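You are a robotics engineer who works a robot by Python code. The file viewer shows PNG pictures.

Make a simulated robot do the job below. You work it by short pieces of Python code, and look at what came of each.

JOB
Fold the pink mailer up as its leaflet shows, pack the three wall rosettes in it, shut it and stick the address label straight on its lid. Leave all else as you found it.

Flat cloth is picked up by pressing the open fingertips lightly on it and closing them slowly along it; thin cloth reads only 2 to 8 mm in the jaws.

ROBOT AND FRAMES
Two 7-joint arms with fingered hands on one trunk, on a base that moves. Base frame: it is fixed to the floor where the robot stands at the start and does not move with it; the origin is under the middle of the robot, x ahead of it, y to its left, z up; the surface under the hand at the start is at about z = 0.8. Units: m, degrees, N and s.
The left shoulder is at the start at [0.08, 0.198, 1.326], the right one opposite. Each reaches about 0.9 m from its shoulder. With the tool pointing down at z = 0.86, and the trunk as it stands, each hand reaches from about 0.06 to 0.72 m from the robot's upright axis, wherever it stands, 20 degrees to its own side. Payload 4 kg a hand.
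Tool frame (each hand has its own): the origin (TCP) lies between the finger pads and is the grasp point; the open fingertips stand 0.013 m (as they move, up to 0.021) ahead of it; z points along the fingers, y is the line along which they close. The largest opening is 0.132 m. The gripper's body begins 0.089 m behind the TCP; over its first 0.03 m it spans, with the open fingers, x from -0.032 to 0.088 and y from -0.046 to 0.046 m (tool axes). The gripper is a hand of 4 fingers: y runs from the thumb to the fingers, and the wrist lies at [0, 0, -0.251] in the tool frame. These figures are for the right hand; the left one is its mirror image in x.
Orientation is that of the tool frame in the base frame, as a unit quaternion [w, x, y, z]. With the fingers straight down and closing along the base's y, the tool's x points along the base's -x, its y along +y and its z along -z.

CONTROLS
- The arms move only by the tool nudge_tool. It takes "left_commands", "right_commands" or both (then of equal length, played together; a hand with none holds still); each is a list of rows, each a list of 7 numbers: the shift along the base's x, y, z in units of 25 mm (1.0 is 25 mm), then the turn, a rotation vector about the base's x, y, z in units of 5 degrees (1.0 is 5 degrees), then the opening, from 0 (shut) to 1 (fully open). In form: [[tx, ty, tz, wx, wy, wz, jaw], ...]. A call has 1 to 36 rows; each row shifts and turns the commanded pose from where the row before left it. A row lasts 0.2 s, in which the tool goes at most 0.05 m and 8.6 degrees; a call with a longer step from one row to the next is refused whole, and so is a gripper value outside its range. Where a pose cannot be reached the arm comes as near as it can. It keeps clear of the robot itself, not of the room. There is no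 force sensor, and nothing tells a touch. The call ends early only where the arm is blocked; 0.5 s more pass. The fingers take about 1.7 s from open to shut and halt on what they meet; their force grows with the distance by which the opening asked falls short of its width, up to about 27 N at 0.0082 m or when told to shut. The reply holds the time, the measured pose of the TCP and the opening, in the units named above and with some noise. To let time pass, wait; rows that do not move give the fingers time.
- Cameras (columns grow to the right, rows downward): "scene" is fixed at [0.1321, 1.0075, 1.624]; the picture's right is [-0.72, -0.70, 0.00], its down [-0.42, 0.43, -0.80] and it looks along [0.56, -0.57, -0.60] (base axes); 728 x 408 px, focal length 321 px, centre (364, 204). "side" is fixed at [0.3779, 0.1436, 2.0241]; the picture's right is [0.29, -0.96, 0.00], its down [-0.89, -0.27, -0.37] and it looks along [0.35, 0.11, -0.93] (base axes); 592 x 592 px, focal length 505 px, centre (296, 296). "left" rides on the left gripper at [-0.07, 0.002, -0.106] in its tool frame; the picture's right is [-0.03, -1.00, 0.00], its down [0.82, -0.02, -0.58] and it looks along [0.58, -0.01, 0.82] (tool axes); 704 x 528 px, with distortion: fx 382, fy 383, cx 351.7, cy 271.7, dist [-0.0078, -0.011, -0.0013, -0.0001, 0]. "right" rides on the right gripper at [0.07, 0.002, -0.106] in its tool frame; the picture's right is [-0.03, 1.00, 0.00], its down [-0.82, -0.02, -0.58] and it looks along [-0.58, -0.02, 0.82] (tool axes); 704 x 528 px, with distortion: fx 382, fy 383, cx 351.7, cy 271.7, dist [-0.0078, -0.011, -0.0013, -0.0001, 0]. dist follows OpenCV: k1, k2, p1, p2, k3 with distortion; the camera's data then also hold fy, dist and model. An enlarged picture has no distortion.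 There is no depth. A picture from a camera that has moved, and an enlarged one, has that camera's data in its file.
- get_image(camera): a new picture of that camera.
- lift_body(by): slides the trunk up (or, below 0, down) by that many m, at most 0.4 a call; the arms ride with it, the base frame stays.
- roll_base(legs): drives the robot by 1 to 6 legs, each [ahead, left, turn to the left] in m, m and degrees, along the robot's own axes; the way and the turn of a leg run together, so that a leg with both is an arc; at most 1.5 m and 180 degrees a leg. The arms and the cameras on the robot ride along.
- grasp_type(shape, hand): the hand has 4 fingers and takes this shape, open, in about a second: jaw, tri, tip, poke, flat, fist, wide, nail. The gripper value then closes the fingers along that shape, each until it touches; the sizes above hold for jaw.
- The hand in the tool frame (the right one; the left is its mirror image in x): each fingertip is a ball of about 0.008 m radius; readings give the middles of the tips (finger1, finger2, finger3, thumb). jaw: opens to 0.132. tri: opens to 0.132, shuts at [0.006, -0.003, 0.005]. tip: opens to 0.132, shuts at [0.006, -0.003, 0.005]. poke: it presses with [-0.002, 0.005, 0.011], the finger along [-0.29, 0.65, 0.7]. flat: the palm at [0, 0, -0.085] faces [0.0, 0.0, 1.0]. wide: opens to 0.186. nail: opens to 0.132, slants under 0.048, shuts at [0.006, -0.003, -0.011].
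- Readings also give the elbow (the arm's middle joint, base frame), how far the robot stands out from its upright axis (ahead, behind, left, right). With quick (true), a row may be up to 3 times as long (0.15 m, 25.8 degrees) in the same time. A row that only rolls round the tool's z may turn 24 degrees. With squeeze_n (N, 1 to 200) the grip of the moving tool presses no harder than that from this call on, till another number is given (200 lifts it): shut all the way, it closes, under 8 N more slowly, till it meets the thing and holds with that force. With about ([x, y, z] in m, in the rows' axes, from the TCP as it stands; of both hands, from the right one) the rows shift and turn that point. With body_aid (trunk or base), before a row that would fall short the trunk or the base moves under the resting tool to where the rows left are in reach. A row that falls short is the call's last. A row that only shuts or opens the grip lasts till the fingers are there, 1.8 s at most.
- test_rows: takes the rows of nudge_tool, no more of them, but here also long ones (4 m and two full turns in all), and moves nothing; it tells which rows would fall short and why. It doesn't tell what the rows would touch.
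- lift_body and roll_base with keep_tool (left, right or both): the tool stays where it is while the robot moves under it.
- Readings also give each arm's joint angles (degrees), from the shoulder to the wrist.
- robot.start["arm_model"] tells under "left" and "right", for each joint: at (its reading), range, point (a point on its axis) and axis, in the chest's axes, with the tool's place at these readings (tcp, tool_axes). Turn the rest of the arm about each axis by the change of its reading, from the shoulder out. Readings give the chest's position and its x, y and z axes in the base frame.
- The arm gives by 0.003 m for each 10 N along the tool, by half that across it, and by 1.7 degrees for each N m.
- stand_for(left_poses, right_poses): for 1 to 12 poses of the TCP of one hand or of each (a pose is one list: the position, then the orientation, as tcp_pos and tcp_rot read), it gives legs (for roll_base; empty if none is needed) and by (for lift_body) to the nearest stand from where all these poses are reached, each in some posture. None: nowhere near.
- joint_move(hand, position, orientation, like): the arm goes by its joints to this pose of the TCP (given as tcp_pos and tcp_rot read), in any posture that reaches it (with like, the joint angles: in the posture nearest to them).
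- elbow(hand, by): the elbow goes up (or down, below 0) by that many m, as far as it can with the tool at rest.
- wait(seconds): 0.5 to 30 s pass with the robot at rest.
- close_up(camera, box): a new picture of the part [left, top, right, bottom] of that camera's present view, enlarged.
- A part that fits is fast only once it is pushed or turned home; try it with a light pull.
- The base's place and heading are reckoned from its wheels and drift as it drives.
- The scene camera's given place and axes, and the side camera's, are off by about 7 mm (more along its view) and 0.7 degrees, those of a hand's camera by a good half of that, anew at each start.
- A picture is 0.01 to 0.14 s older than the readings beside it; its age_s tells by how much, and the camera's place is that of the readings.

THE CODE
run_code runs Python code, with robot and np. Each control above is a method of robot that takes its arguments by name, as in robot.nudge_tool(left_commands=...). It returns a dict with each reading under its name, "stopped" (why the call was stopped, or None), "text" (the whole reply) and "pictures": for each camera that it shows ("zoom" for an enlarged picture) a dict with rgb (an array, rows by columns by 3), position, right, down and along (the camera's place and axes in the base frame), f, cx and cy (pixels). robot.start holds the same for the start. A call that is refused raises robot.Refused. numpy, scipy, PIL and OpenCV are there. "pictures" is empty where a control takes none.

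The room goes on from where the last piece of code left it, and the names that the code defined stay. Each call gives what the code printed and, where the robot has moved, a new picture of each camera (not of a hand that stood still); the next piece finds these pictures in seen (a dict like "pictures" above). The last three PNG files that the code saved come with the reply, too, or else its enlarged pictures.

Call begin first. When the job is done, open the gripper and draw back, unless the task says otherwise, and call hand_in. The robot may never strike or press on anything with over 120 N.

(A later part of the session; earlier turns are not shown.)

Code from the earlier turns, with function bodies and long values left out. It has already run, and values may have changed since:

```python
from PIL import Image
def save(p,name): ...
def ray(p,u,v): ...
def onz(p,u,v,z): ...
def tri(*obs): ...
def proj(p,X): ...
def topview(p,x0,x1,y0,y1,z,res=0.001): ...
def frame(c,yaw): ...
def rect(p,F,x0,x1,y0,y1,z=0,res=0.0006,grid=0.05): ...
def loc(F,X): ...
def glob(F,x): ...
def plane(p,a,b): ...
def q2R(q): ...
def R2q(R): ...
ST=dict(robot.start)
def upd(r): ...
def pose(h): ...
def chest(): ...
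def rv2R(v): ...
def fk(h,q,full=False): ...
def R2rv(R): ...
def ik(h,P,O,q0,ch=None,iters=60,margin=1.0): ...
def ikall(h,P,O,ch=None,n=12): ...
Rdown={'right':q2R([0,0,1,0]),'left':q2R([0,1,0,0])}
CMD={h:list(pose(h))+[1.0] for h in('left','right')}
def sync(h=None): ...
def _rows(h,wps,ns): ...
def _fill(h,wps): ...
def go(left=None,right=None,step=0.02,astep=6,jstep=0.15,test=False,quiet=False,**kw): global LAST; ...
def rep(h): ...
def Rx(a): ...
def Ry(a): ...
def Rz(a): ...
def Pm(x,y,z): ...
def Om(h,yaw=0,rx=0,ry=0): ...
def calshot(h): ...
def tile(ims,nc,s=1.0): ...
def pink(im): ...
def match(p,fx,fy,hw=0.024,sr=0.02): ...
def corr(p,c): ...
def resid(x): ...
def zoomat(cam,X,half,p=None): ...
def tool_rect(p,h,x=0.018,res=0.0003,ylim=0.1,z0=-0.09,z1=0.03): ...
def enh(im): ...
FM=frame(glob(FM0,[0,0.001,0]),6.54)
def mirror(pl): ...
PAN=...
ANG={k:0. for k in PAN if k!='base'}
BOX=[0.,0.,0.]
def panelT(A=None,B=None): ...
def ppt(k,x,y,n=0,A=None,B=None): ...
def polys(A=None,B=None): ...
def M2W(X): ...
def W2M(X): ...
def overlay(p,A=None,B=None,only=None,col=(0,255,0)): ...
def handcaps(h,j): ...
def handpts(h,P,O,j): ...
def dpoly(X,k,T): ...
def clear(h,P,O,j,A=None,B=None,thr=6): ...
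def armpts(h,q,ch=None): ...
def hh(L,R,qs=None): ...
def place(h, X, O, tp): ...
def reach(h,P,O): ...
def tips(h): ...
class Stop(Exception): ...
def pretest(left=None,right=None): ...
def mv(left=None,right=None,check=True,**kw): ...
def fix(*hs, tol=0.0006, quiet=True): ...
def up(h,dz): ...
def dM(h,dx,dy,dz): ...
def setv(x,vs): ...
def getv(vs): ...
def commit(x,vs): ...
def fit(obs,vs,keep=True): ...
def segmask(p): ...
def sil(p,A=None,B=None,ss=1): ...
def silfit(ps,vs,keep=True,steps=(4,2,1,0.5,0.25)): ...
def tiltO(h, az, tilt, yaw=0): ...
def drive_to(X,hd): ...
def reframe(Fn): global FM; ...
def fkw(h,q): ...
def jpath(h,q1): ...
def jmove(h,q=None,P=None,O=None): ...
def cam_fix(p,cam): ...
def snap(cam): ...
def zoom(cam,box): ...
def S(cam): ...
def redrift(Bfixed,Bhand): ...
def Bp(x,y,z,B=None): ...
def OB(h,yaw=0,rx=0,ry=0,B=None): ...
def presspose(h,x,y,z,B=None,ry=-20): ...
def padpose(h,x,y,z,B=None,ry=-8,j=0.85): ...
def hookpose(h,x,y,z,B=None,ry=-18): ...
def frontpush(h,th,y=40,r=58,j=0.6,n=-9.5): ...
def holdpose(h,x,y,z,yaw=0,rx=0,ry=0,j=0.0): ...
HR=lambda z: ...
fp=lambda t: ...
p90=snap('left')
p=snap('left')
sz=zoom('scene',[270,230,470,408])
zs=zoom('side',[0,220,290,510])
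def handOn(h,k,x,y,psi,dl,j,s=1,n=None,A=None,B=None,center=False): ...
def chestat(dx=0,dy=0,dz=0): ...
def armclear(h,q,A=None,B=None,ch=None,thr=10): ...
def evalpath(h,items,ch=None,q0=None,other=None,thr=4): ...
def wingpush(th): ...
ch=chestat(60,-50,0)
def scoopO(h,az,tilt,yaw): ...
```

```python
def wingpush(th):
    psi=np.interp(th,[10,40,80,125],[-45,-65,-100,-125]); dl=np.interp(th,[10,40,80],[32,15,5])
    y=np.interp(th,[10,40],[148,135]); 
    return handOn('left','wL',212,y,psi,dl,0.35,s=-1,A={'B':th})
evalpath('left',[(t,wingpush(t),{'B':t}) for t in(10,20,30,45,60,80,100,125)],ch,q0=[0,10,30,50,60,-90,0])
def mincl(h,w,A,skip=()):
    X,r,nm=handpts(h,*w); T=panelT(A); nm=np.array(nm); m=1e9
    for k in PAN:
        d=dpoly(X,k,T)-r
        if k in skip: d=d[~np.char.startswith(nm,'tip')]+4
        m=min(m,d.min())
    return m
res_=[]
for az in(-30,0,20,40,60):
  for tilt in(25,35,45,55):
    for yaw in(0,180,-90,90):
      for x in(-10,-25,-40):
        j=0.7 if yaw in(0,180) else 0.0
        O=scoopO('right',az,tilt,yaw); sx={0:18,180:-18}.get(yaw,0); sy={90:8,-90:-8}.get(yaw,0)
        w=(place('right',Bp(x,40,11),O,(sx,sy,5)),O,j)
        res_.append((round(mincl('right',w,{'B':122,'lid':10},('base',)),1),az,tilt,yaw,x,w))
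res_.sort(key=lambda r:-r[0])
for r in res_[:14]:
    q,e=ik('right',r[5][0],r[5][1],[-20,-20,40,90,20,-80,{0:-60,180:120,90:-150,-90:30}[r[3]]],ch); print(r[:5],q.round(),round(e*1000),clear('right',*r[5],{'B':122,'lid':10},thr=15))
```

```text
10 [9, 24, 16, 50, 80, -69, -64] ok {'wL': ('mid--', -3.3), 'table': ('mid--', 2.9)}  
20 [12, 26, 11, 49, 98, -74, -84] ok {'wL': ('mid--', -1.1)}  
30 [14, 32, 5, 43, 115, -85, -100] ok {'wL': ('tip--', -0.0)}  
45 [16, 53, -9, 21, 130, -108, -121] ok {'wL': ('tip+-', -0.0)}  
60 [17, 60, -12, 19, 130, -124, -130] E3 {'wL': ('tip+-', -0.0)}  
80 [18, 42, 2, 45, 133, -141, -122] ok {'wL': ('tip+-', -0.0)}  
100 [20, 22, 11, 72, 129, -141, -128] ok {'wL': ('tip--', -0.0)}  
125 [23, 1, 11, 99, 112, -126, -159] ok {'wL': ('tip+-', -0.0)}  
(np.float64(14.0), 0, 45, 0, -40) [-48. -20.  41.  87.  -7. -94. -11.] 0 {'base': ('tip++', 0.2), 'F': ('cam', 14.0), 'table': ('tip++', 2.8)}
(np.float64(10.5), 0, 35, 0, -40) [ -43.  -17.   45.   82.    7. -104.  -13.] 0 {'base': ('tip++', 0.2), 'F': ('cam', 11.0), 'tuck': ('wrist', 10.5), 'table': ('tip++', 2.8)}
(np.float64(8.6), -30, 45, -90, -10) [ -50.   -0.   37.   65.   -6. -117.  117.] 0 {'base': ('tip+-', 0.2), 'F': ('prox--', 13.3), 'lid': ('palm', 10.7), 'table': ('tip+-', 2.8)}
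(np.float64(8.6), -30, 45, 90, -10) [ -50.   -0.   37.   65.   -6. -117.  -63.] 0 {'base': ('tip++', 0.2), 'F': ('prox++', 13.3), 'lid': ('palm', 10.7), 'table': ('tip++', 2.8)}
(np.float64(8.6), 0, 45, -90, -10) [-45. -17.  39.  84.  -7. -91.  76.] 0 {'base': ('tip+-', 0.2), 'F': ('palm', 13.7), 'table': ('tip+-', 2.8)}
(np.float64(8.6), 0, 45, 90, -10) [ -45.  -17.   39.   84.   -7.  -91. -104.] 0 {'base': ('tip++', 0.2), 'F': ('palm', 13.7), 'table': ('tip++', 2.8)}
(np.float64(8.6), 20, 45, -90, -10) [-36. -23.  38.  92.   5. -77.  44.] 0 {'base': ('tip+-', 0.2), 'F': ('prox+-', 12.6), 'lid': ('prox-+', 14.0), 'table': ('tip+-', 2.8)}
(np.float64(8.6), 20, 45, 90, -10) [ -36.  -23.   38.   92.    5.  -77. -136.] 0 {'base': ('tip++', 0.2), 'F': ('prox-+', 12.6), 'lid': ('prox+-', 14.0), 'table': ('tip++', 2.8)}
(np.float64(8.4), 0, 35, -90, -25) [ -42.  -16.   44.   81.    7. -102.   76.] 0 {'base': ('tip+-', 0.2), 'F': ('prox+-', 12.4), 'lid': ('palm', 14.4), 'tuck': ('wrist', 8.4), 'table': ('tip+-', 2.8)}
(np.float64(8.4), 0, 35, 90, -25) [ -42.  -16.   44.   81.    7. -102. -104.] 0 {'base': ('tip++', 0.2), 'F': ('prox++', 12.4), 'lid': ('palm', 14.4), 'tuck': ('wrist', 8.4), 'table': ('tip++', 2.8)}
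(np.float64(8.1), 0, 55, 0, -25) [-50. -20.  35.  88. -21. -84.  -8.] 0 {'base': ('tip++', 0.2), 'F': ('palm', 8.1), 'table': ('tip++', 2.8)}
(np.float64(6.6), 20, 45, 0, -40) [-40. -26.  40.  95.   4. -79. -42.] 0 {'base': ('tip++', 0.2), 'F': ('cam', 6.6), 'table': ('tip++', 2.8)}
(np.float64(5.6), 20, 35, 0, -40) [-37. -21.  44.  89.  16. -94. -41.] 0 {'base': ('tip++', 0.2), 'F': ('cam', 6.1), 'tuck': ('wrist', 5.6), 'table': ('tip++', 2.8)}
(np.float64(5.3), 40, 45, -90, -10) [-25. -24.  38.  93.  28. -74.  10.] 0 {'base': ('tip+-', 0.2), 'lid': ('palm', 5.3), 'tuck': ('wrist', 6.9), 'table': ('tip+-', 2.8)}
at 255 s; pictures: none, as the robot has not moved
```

```python
mv(left=[(dM('left',-20,0,60),),(Pm(-80,180,110),Om('left',-30,0,-30))],right=[(up('right',90),)],step=0.03)
c0=chest()[0]; drive_to(Pm(-500,-50,0),ST['robot x, y, heading'][2])
mv(left=[(Pm(0,150,130),Om('left',0,0,-20),1.0)],right=[(Pm(-40,-160,130),Om('right',0,0,-15),1.0)],step=0.03); upd(robot.wait(seconds=0.5))
zs=zoom('side',[0,220,290,510]); silfit([zs],['x','y','yaw','F']); B1=list(BOX)
pr,pl_=snap('right'),snap('left'); silfit([pr,pl_],['x','y','yaw','F']); redrift(B1,list(BOX))
tile([overlay(pr),overlay(pl_)],2).save('a.png')
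```

```text
left M: [-79.4 178.9 108.4] err [ 0.6 -1.1 -1.6] aerr [-0.1  0.1 -0.1] w 0.0793 q [  -4  -32   54  107   41 -123  -75]
right M: [  21.6 -130.2  104.9] err [1.9 2.5 1.9] aerr [0.3 0.2 0.2] w 0.0916 q [  -8    9   70   32   57 -144  -25]
None [-0.0207, 0.4318, 12.9]
left M: [  0.8 149.2 128.9] err [ 0.8 -0.8 -1.1] aerr [ 0.   0.1 -0.1] w 0.1312 q [   0  -26   71   82   52 -137  -39]
right M: [ -41.6 -161.4  129.9] err [-1.6 -1.4 -0.1] aerr [ 0.2 -0.   0.1] w 0.1322 q [ -15  -38   87   73   48 -138  -24]
{'x': 16.5, 'y': -57.0, 'yaw': -4.6, 'F': 46.0} 2775
{'x': 16.0, 'y': -56.5, 'yaw': -4.8, 'F': 50.5} 8282
at 265 s; pictures: scene, right, left, side, a.png
```

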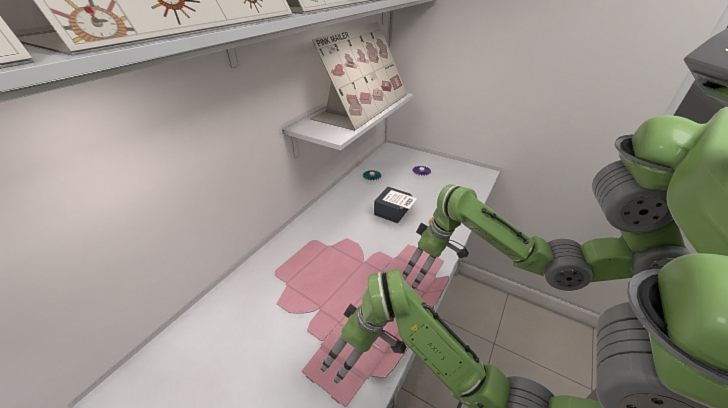

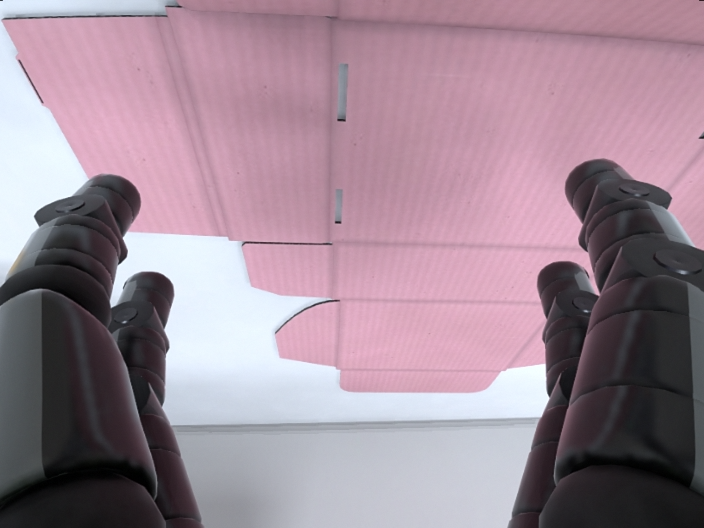

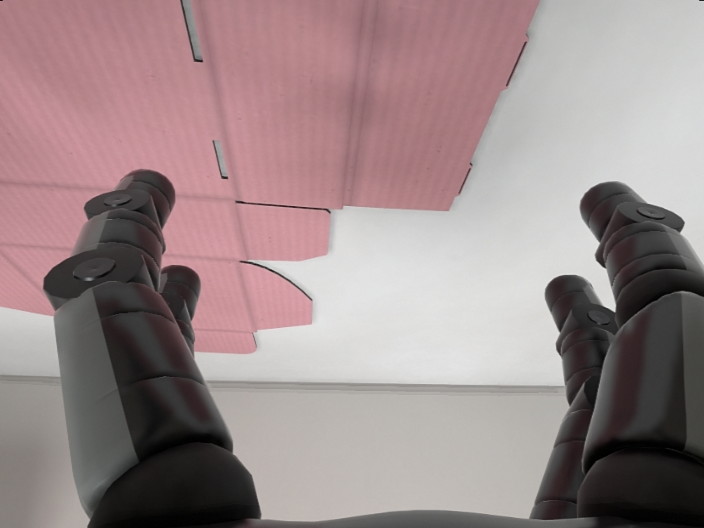

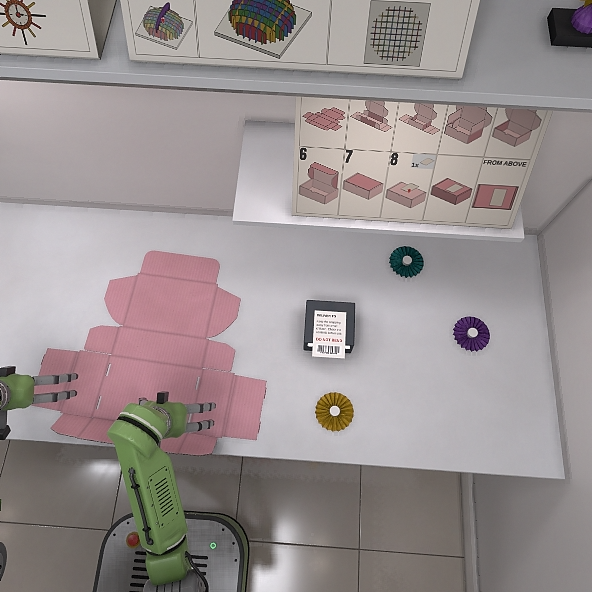

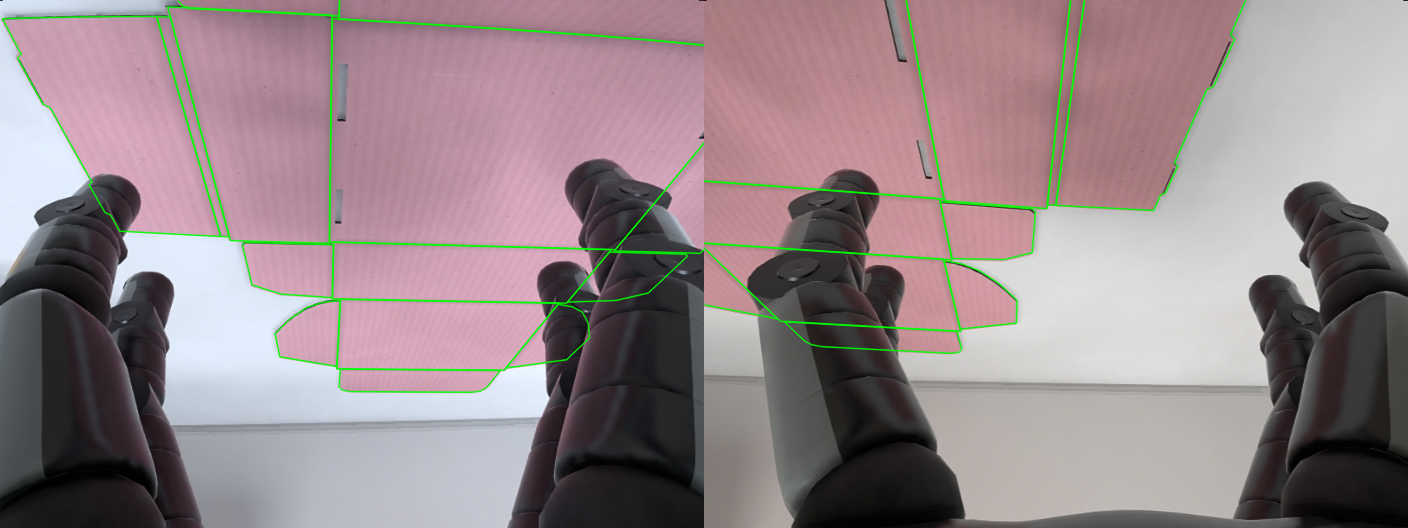

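```python
ANG['F']=46
def back(w,d,j=None): return (w[0]-w[1][:,2]*d/1000,w[1],w[2] if j is None else j)
def sh(w,dx=0,dy=0,dz=0,j=None): return (w[0]+FM[1]@np.array([dx,dy,dz])/1000,w[1],w[2] if j is None else j)
GP=handOn('right','F',-77-52,30,0,0,0.3,center=True)
L0=wingpush(10); Lpre=sh(L0,-40,55,0)
print(clear('left',*Lpre,thr=20),hh(Lpre,GP))
mv(right=[(Pm(-110,-100,130),Om('right',50,0,-30),0.3),back(GP,45)],left=[(Pm(100,200,110),Om('left',20,0,-30),0.35),sh(Lpre,0,0,60)],step=0.03); fix('left','right')
mv(right=[GP],left=[sh(Lpre,0,0,8)],step=0.01)
```

```text
{'eBL': ('tip--', 8.3), 'table': ('mid--', 2.9)} (184.4, 'cam', 'tip--')
left M: [202.5 117.  105.8] err [ 0.5 -2.3  0.3] aerr [-0.1  0.1  0.3] w 0.046 q [ 16  10  38  51  83 -82 -53]
right M: [-128.   -14.4   74.9] err [ 0.9 -0.1  0.2] aerr [ 0.3 -0.2 -0.1] w 0.0402 q [ -64  -38   55   97   -3 -115  -83]
left M: [203.3 118.4  52.4] err [ 1.3 -1.  -1.1] aerr [-0.  -0.3 -0.1] w 0.046 q [ 16  14  30  46  85 -77 -65]
right M: [-98.3 -18.5  41.3] err [-0.7 -1.6 -1. ] aerr [-0.1  0.3  0.3] w 0.0402 q [ -58  -35   50   92   -6 -103  -89]
at 273 s; pictures: scene, right, left, side
```

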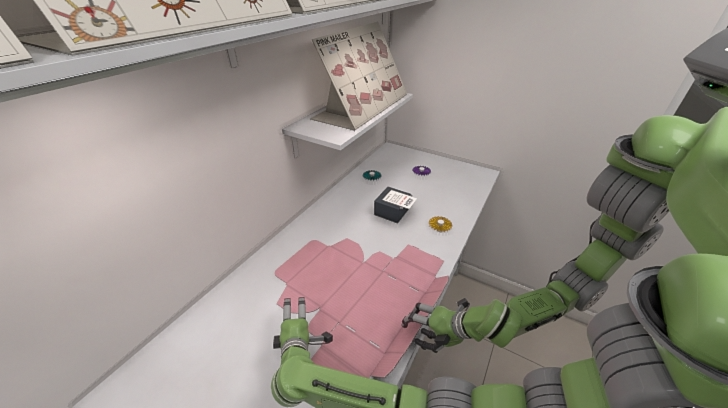

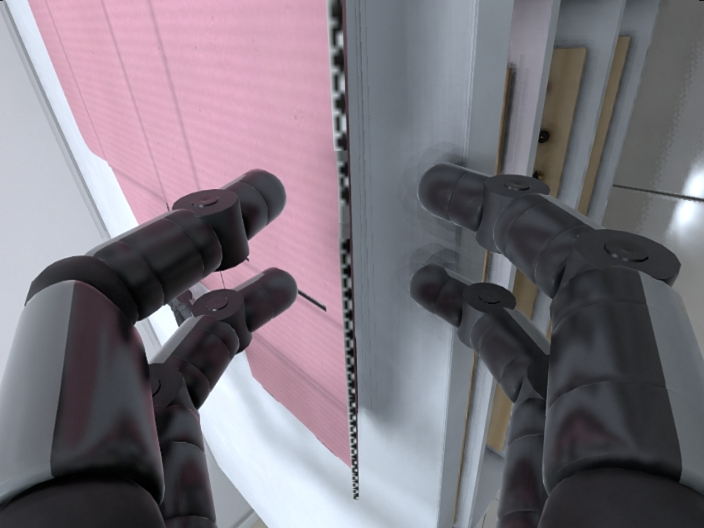

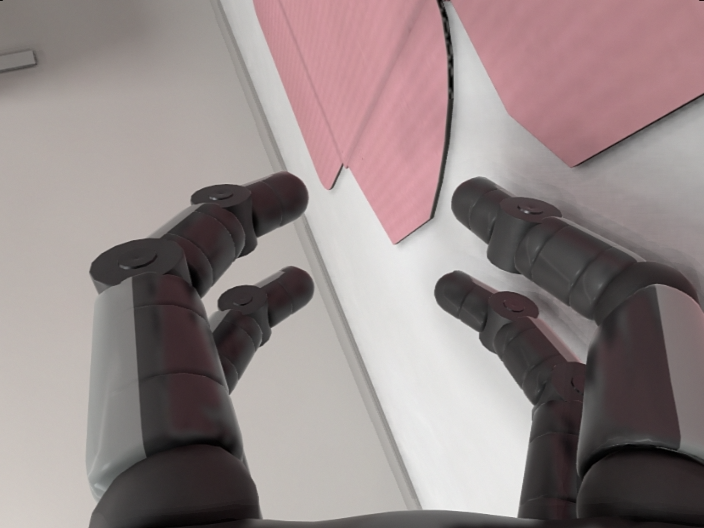

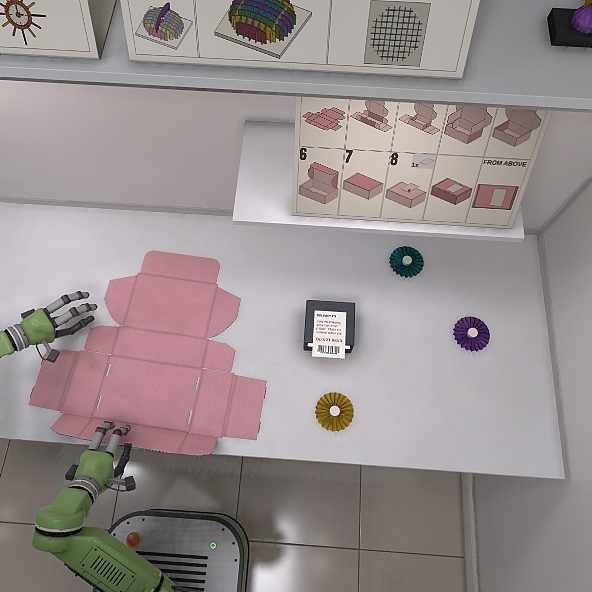

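```python
TILT=[np.eye(3),np.zeros(3)]
_panelT=panelT
def panelT(A=None,B=None):
    return {k:(TILT[0]@R,TILT[0]@t+TILT[1]) for k,(R,t) in _panelT(A,B).items()}
def settilt(p0,ax,phi):
    R=rv2R(np.array(ax,float)/np.linalg.norm(ax)*np.radians(phi)); TILT[:]=[R,np.array(p0)-R@np.array(p0)]
def rotw(w,p0,ax,phi,j=None):
    R=rv2R(np.array(ax,float)/np.linalg.norm(ax)*np.radians(phi)); X=R@(W2M(w[0])-p0)+p0
    return (Pm(*X),FM[1]@R@FM[1].T@w[1],w[2] if j is None else j)
pv=Bp(71,-277,0); axv=Bp(273,-175,0)-pv
def wingpush(th):
    psi=np.interp(th,[10,40,80,125],[-65,-70,-100,-120]); dl=np.interp(th,[10,40,80],[32,15,5])
    y=np.interp(th,[10,40],[152,138]); x=np.interp(th,[10,40],[235,222])
    return handOn('left','wL',x,y,psi,dl,0.35,s=-1,A={'B':th})
L0=wingpush(9); Lpre=sh(L0,-15,55,0); Lold=tuple(CMD['left'])
evalpath('left',[(t,wingpush(t),{'B':t}) for t in(9,20,30,45,60,80,100,125)])
for phi in(3,6,8,10):
    settilt(pv,axv,phi); print(phi,ppt('wL',245,175).round(),clear('left',*Lpre,thr=15),clear('left',*L0,thr=15))
settilt(pv,axv,0)
```

```text
9 [11, 55, -7, 30, 87, -84, -79] E24 {'wL': ('mid--', -4.4)}  
20 [13, 62, -12, 19, 102, -85, -102] E8 {'wL': ('mid--', -2.0)}  
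30 [14, 60, -12, 19, 114, -93, -112] E6 {'wL': ('tip+-', 0.0)}  
45 [16, 64, -15, 12, 126, -109, -126] E14 {'wL': ('tip+-', 0.0)}  
60 [17, 65, -14, 15, 127, -123, -132] E11 {'wL': ('tip--', -0.0)}  
80 [18, 82, -25, 3, 116, -128, -158] E6 {'wL': ('tip--', -0.0)}  
100 [20, 83, -25, 3, 114, -133, -171] E71 {'wL': ('tip+-', 0.0)}  
125 [24, 21, -22, 111, 119, -130, -157] ok {'wL': ('tip+-', -0.0)}  
3 [275.  97.  18.] {'table': ('mid--', 5.1)} {'wL': ('tip+-', -8.2), 'table': ('mid--', 5.1)}
6 [276.  96.  35.] {'table': ('mid--', 5.1)} {'wL': ('tip+-', 5.0), 'table': ('mid--', 5.1)}
8 [276.  94.  47.] {'iL': ('cam', 14.8), 'wL': ('tip-+', 11.7), 'table': ('mid--', 5.1)} {'table': ('mid--', 5.1)}
10 [277.  93.  58.] {'iL': ('cam', 6.4), 'wL': ('tip-+', 2.1), 'table': ('mid--', 5.1)} {'lid': ('tip-+', 13.0), 'eBL': ('cam', 4.9), 'wL': ('tip-+', 7.8), 'table': ('mid--', 5.1)}
at 273 s; pictures: none, as the robot has not moved
```

```python
def holdB(z,y=20): 
    O=scoopO('right',0,45,0); return (place('right',Bp(-40,y,z),O,(18,0,5)),O,0.7)
for d in((50,0,0),(50,0,-40),(30,0,-70)):
    ch=chestat(*d); print(d)
    evalpath('left',[(t,wingpush(t),{'B':t}) for t in(9,30,60,100,125)],ch)
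    evalpath('right',[('g',GP,{}),('lift',rotw(GP,pv,axv,8),{}),('hold',holdB(11),{})],ch)
```

```text
(50, 0, 0)
9 [12, 40, 15, 25, 90, -88, -77] ok {'wL': ('mid--', -4.4)}  
30 [16, 28, 19, 33, 113, -98, -97] ok {'wL': ('tip+-', 0.0)}  
60 [19, 33, 15, 33, 133, -128, -114] ok {'wL': ('tip--', -0.0)}  
100 [22, 5, 35, 65, 135, -146, -125] ok {'wL': ('tip+-', 0.0)}  
125 [28, -14, 31, 89, 122, -134, -158] ok {'wL': ('tip+-', -0.0)}  
g [-68, -39, 51, 95, -6, -111, -78] ok {}  
lift [-62, -44, 57, 104, 3, -112, -82] ok {'F': ('tip++', 2.1)}  
hold [-51, -31, 46, 91, -8, -95, -7] ok {'base': ('tip++', 0.2), 'table': ('tip++', 2.8)}  
(50, 0, -40)
9 [12, 34, 23, 31, 90, -93, -68] ok {'wL': ('mid--', -4.4)}  
30 [16, 23, 26, 39, 113, -99, -89] ok {'wL': ('tip+-', 0.0)}  
60 [19, 28, 22, 38, 135, -129, -105] ok {'wL': ('tip--', -0.0)}  
100 [22, 4, 39, 67, 140, -149, -117] ok {'wL': ('tip+-', 0.0)}  
125 [28, -14, 35, 92, 126, -137, -149] ok {'wL': ('tip+-', -0.0)}  
g [-68, -40, 56, 97, -2, -118, -79] ok {}  
lift [-62, -44, 62, 106, 7, -121, -82] ok {'F': ('tip++', 2.1)}  
hold [-51, -32, 51, 93, -5, -102, -7] ok {'base': ('tip++', 0.2), 'table': ('tip++', 2.8)}  
(30, 0, -70)
9 [12, 40, 21, 27, 90, -93, -66] ok {'wL': ('mid--', -4.4)}  
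30 [15, 27, 26, 37, 112, -98, -87] ok {'wL': ('tip+-', 0.0)}  
60 [18, 32, 22, 36, 135, -128, -104] ok {'wL': ('tip--', -0.0)}  
100 [21, 9, 40, 64, 140, -148, -114] ok {'wL': ('tip+-', 0.0)}  
125 [26, -10, 38, 91, 127, -137, -145] ok {'wL': ('tip+-', -0.0)}  
g [-64, -38, 59, 98, 0, -120, -83] ok {}  
lift [-58, -41, 65, 104, 11, -125, -85] ok {'F': ('tip++', 2.1)}  
hold [-48, -30, 55, 92, -2, -105, -11] ok {'base': ('tip++', 0.2), 'table': ('tip++', 2.8)}
at 273 s; pictures: none, as the robot has not moved
```

```python
r=upd(robot.roll_base(legs=[[0.048,0,0]],keep_tool='both')); print(r['stopped'],r['robot x, y, heading']); upd(robot.wait(seconds=1.5)); sync(); rep('left'); rep('right')
mv(left=[sh(Lpre,0,5,15)],right=[GP],step=0.01); fix('left','right')
mv(left=[sh(Lpre,0,5,0)],step=0.01)
mv(right=[(None,None,0.0)],jstep=0.05,squeeze_n=200); upd(robot.wait(seconds=0.5)); rep('right')
mv(right=[rotw(GP,pv,axv,a,0.0) for a in(2,4,6,7.5)],step=0.008)
```

```text
None [0.0288, 0.4414, 12.9]
left M: [205.6 118.7  52.1] err [0. 0. 0.] aerr [0. 0. 0.] w 0.046 q [ 18   1  36  55  85 -81 -61]
right M: [-97.4 -19.3  39.9] err [0. 0. 0.] aerr [0. 0. 0.] w 0.0402 q [ -67  -40   51   95   -6 -110  -79]
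left M: [246.7 124.5  61.4] err [-0.3  0.2  0.3] aerr [0.3 0.1 0. ] w 0.046 q [ 18  36  19  28  92 -98 -73]
right M: [-97.6 -17.   43. ] err [ 0.1 -0.1  0.7] aerr [ 0.2 -0.2 -0.1] w 0.0402 q [ -68  -40   52   95   -6 -111  -78]
left M: [246.1 125.8  45.4] err [-1.   1.6 -0.7] aerr [0.3 0.1 0.2] w 0.046 q [ 18  38  15  26  92 -96 -76]
right M: [-97.8 -15.9  40.6] err [-0.1  0.9 -1.7] aerr [-0.2  0.2  0.1] w 0.0103 q [ -68  -40   52   95   -6 -111  -78]
right M: [-97.9 -15.8  40.6] err [-0.2  1.1 -1.7] aerr [-0.2  0.2  0.1] w 0.0104 q [ -68  -39   52   95   -6 -111  -78]
right M: [-93.6 -25.   88.4] err [ 0.9 -0.2 -0.3] aerr [-0.2 -0.   0.2] w 0.0104 q [ -62  -45   57  104    2 -112  -82]
at 285 s; pictures: scene, right, left, side
```

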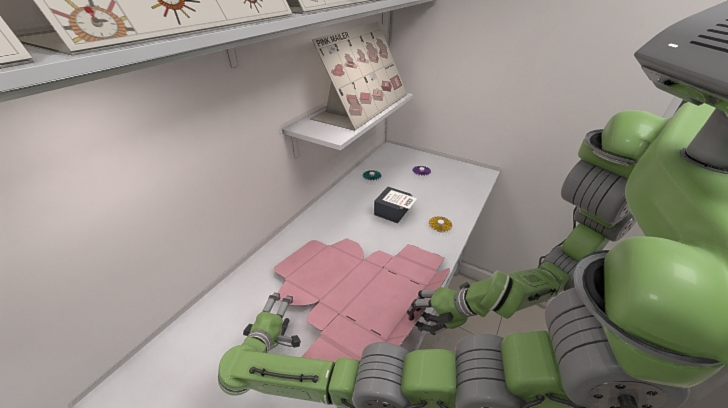

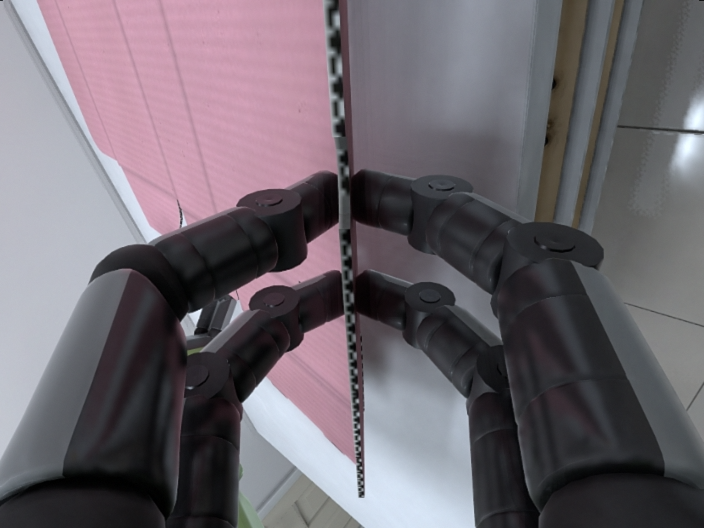

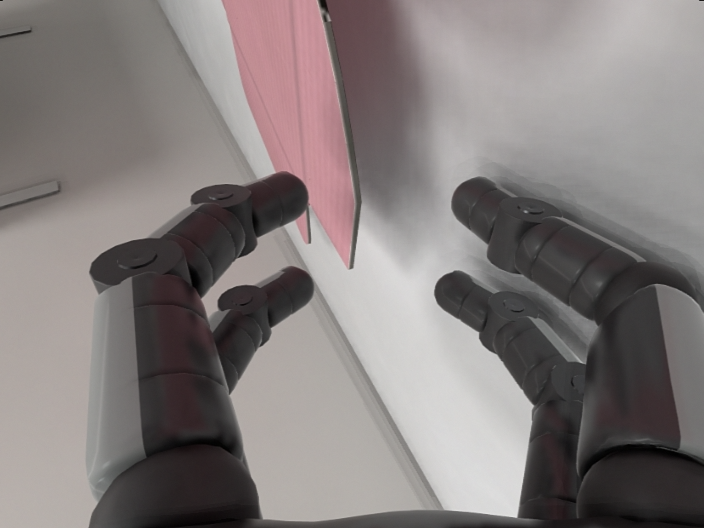

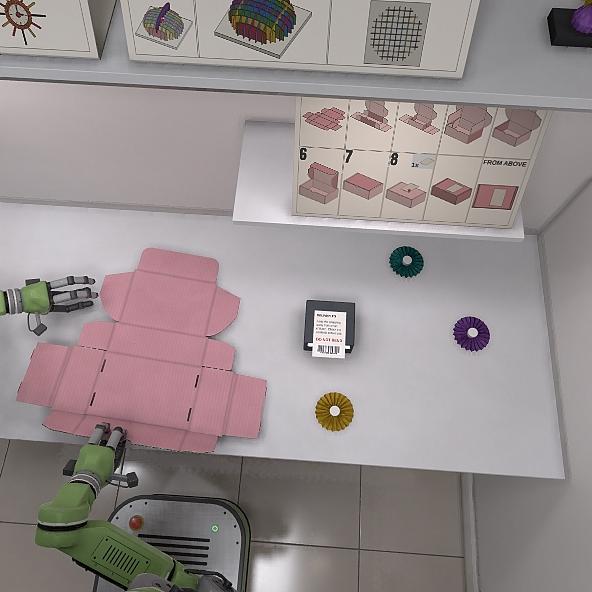

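```python
mv(left=[sh(L0,0,-5,0)],step=0.008)
mv(right=[rotw(GP,pv,axv,a,0.0) for a in(6,4,2,0.3)],step=0.008)
mv(right=[(None,None,0.3)],jstep=0.1); upd(robot.wait(seconds=0.5))
mv(right=[back(GP,50)],step=0.015)
ANG['B']=10
zs=zoom('side',[0,220,290,510]); silfit([zs],['x','y','yaw','F'])
path=[sh(back(GP,50),0,0,50),(Pm(-70,-40,150),scoopO('right',0,42,45),0.5),sh(holdB(11),0,0,110),sh(holdB(11),0,0,20)]
print([clear('right',*w,thr=12) for w in path+[sh(holdB(11),0,0,z) for z in(80,50,0)]])
mv(right=path,step=0.03); fix('right')
Image.fromarray(overlay(zs)).save('a.png')
```

```text
left M: [261.3  60.6  46.3] err [-0.7  1.4  0.2] aerr [0.3 0.1 0.2] w 0.046 q [ 12  37  16  28  89 -89 -75]
right M: [-97.9 -16.2  43.4] err [-0.3  0.9 -0.8] aerr [ 0.1 -0.1  0. ] w 0.0102 q [ -68  -40   52   95   -6 -110  -78]
right M: [-98.  -16.3  43.3] err [-0.4  0.8 -0.9] aerr [ 0.  -0.   0.1] w 0.0395 q [ -68  -40   52   95   -6 -110  -78]
right M: [-130.1  -13.2   77.4] err [ 2.2  0.7 -0.9] aerr [-0.1 -0.   0.2] w 0.0395 q [ -75  -43   58   98   -1 -123  -70]
{'x': 16.5, 'y': -55.8, 'yaw': -4.8, 'F': 43.5} 3754
[{}, {}, {}, {}, {}, {}, {'base': ('tip++', 0.2), 'F': ('cam', 11.5), 'table': ('tip++', 2.8)}]
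right M: [-15.1 -32.1  48.3] err [-2.6  1.1  1. ] aerr [-0.2 -0.1  0.2] w 0.0907 q [-52 -34  52  90  -7 -98  -6]
at 299 s; pictures: scene, right, left, side, a.png
```

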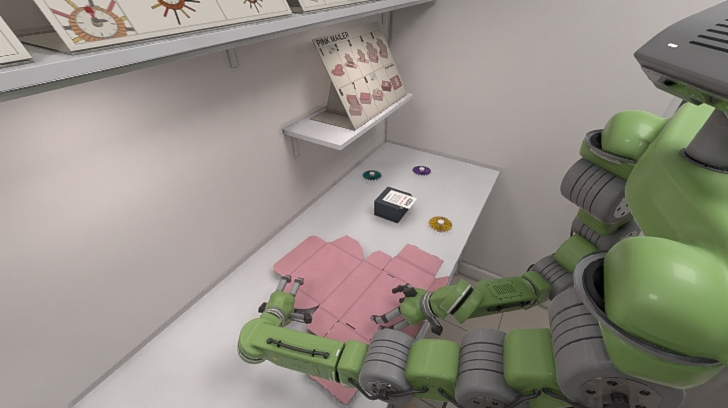

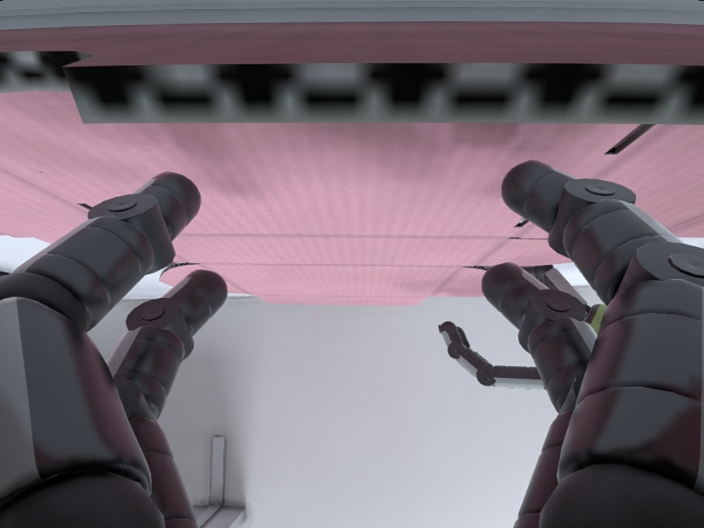

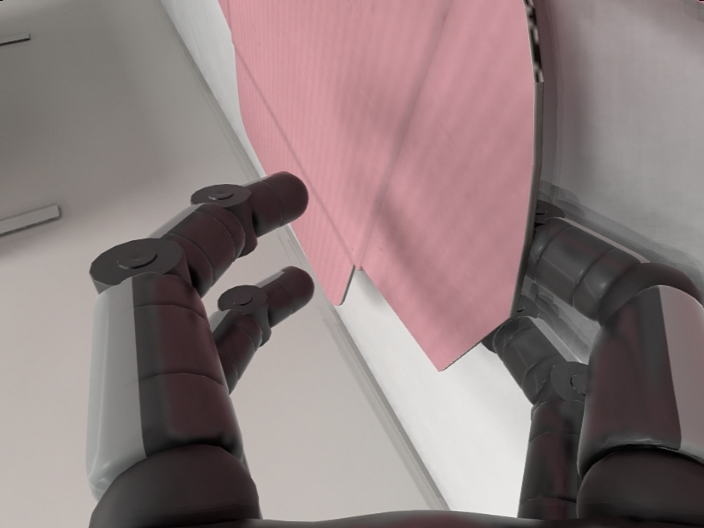

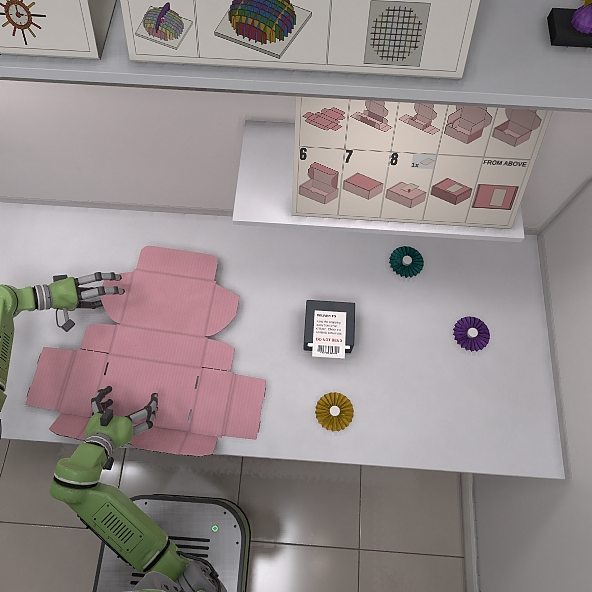

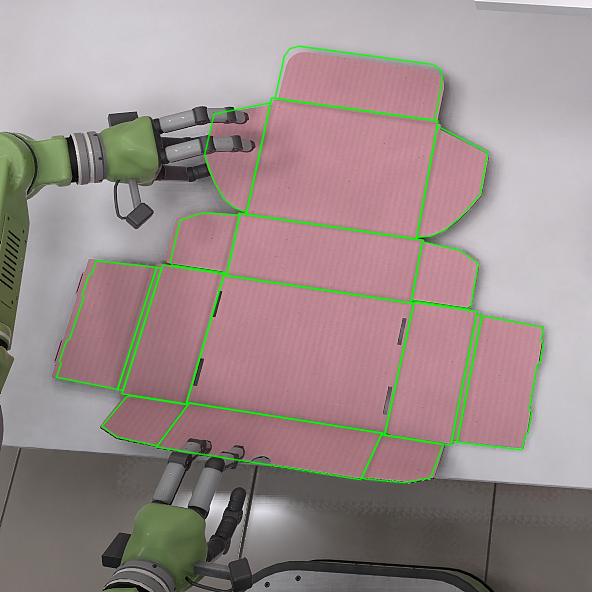

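```python
mv(right=[holdB(5)],step=0.005); print(tips('right'))
mv(left=[wingpush(t) for t in range(12,61,4)],step=0.01)
ANG['B']=55
zs=zoom('side',[0,220,290,510]); sz=zoom('scene',[240,180,480,408]); silfit([zs,sz],['x','y','yaw','B','lid','wL'])
tile([overlay(zs),overlay(sz)],2).save('a.png')
```

```text
right M: [-10.1 -31.6  27.4] err [2.4 1.7 6.1] aerr [ 0.8 -0.1  0. ] w 0.0914 q [-51 -33  50  88  -9 -93  -7]
[[-14.9262  21.6384  12.0696]
 [ 11.6152  21.1662  37.6523]
 [  2.0159 -86.7005  36.285 ]
 [-23.5763 -85.9074  10.7797]]
left M: [158.6  70.3 139.3] err [ 0.6 -0.1  1.4] aerr [ 0.1 -0.2  0.4] w 0.0458 q [  19   32   13   37  133 -128 -112]
{'x': 18.5, 'y': -57.2, 'yaw': -4.6, 'B': 59.0, 'lid': 2.5, 'wL': 8.0} 5736
at 306 s; pictures: scene, right, left, side, a.png
```

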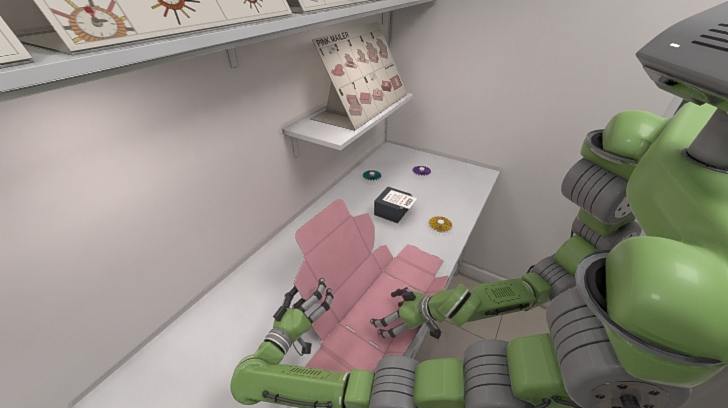

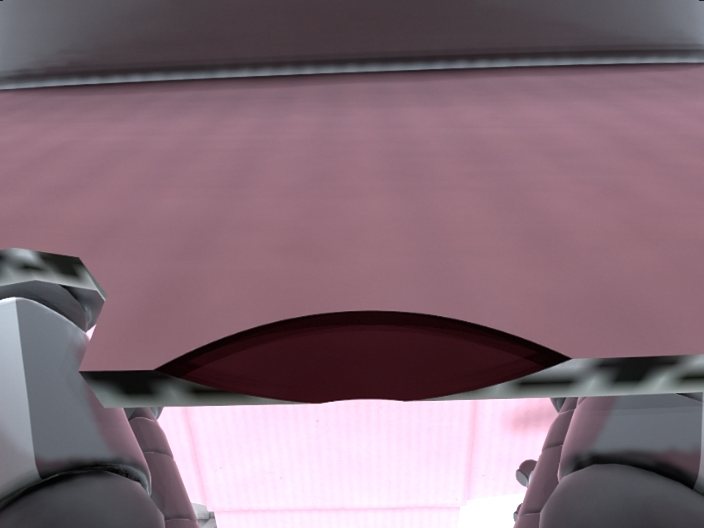

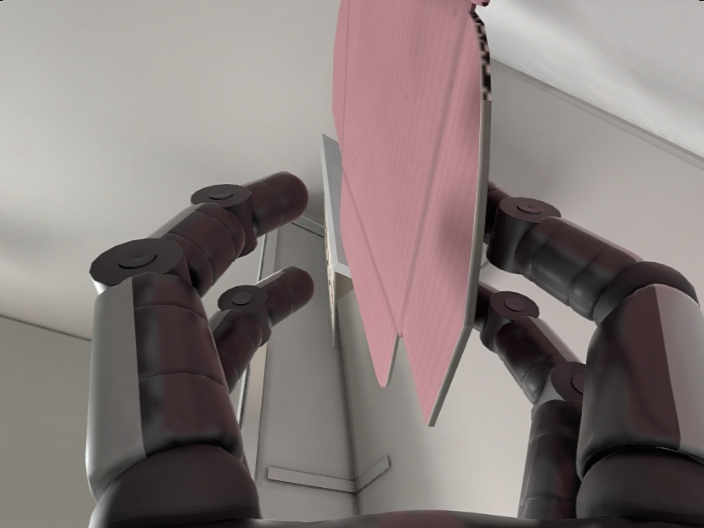

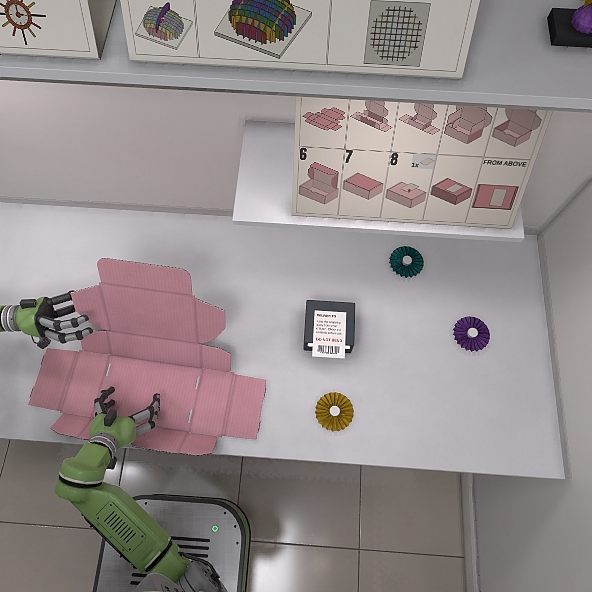

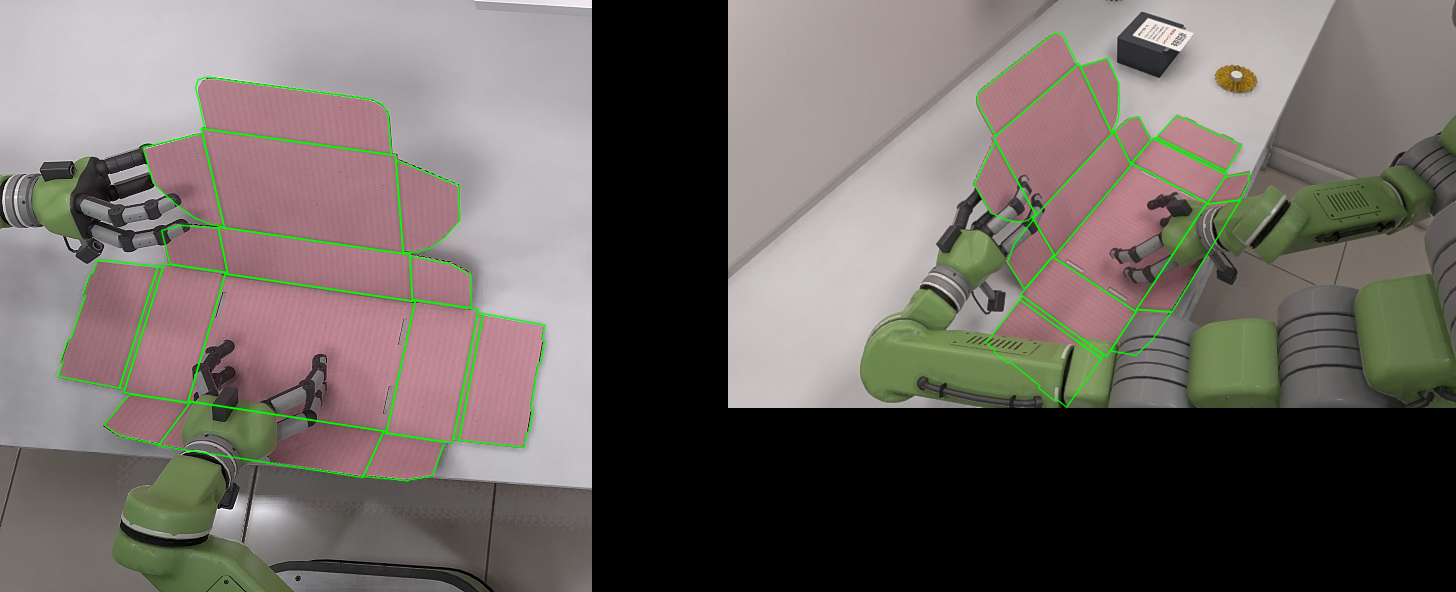

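```python
_hc=handcaps
def handcaps(h,j):
    m=1 if h=='right' else -1
    return _hc(h,j)+[('blk',np.array([-40.*m,0,-128]),np.array([-40.*m,0,-145]),13)]
mv(left=[wingpush(t) for t in range(64,119,4)],step=0.01)
ANG.update(B=112,lid=8)
zs=zoom('side',[0,220,290,510]); sz=zoom('scene',[240,180,480,408]); silfit([zs,sz],['x','y','yaw','B','lid','wL'])
im1=[overlay(zs),overlay(sz)]
mv(left=[wingpush(t) for t in range(112,75,-4)],step=0.01); robot.wait(seconds=1)
ANG.update(B=85,lid=2,wL=0)
zs=zoom('side',[0,220,290,510]); sz=zoom('scene',[240,180,480,408]); silfit([zs,sz],['x','y','yaw','B','lid','wL'])
tile(im1+[overlay(zs),overlay(sz)],2,0.8).save('a.png')
```

```text
left M: [ 13.7  80.2 119.1] err [-3.1  0.2  0.5] aerr [ 0.1 -0.1  0.2] w 0.0469 q [  27  -12   27   92  122 -127 -152]
{'x': 16.5, 'y': -56.8, 'yaw': -4.6, 'B': 111.8, 'lid': 8.0, 'wL': 8.0} 4935
left M: [103.2  72.7 147.9] err [-0.7 -0.3  1.3] aerr [ 0.2  0.  -0.1] w 0.0453 q [  21   13   24   62  130 -130 -121]
{'x': 17.5, 'y': -56.8, 'yaw': -4.6, 'B': 81.0, 'lid': 2.2, 'wL': 3.0} 5138
at 318 s; pictures: scene, left, side, a.png
```

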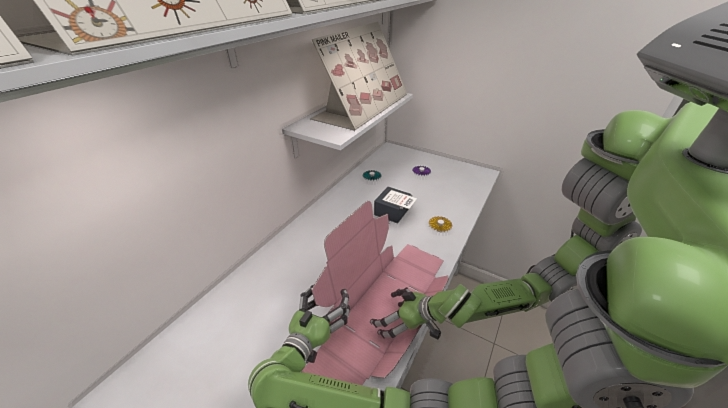

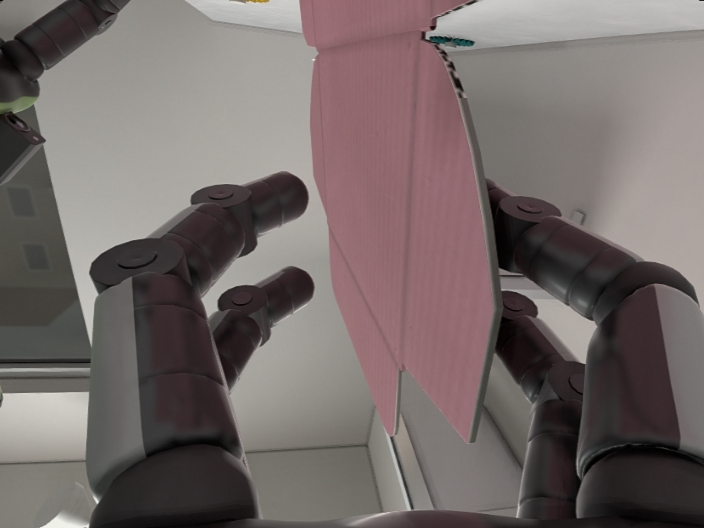

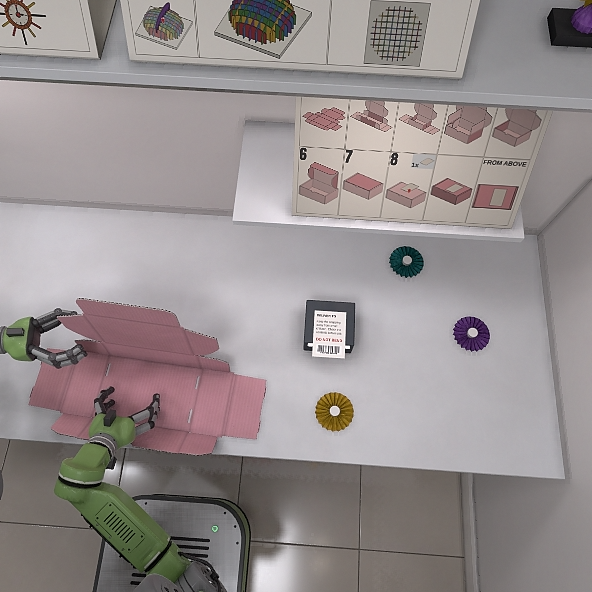

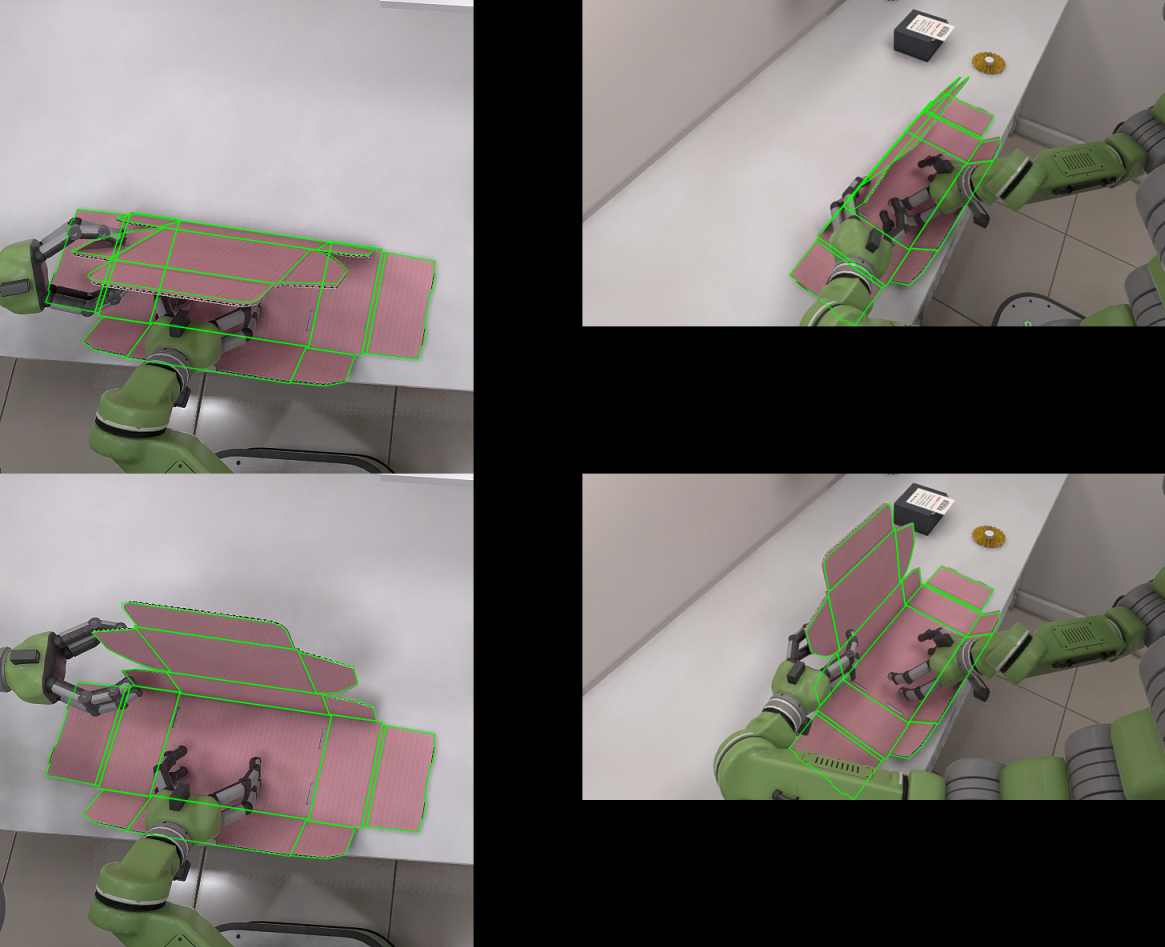

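```python
def look(vs,show=True,extra=(),A=None,boxs=[0,220,290,510],boxc=[240,180,480,408]):
    if A: ANG.update(A)
    zs=zoom('side',boxs); sz=zoom('scene',boxc); ps=[zs,sz]+list(extra); silfit(ps,vs)
    if show: tile([overlay(zs),overlay(sz)],2).save('a.png')
    return ps
mv(left=[wingpush(t) for t in (72,69)],step=0.01); robot.wait(seconds=1)
look(['x','y','yaw','B','lid','wL'],False); robot.wait(seconds=10); look(['x','y','yaw','B','lid','wL'],False)
print(clear('right',*CMD['right'],{'B':126,'lid':9},thr=15))
```

```text
left M: [132.2  72.5 146. ] err [-0.2  0.6  0.8] aerr [-0.1 -0.2 -0.1] w 0.0452 q [  20   24   18   47  133 -132 -115]
{'x': 17.5, 'y': -56.8, 'yaw': -4.8, 'B': 73.0, 'lid': 1.2, 'wL': 3.2} 4811
{'x': 17.5, 'y': -56.8, 'yaw': -4.8, 'B': 73.0, 'lid': 1.2, 'wL': 3.2} 4783
{'base': ('tip++', -5.8), 'F': ('cam', 13.2), 'table': ('tip++', -3.2)}
at 331 s; pictures: scene, left, side, 375_zoom.png, 377_zoom.png, 378_zoom.png
```

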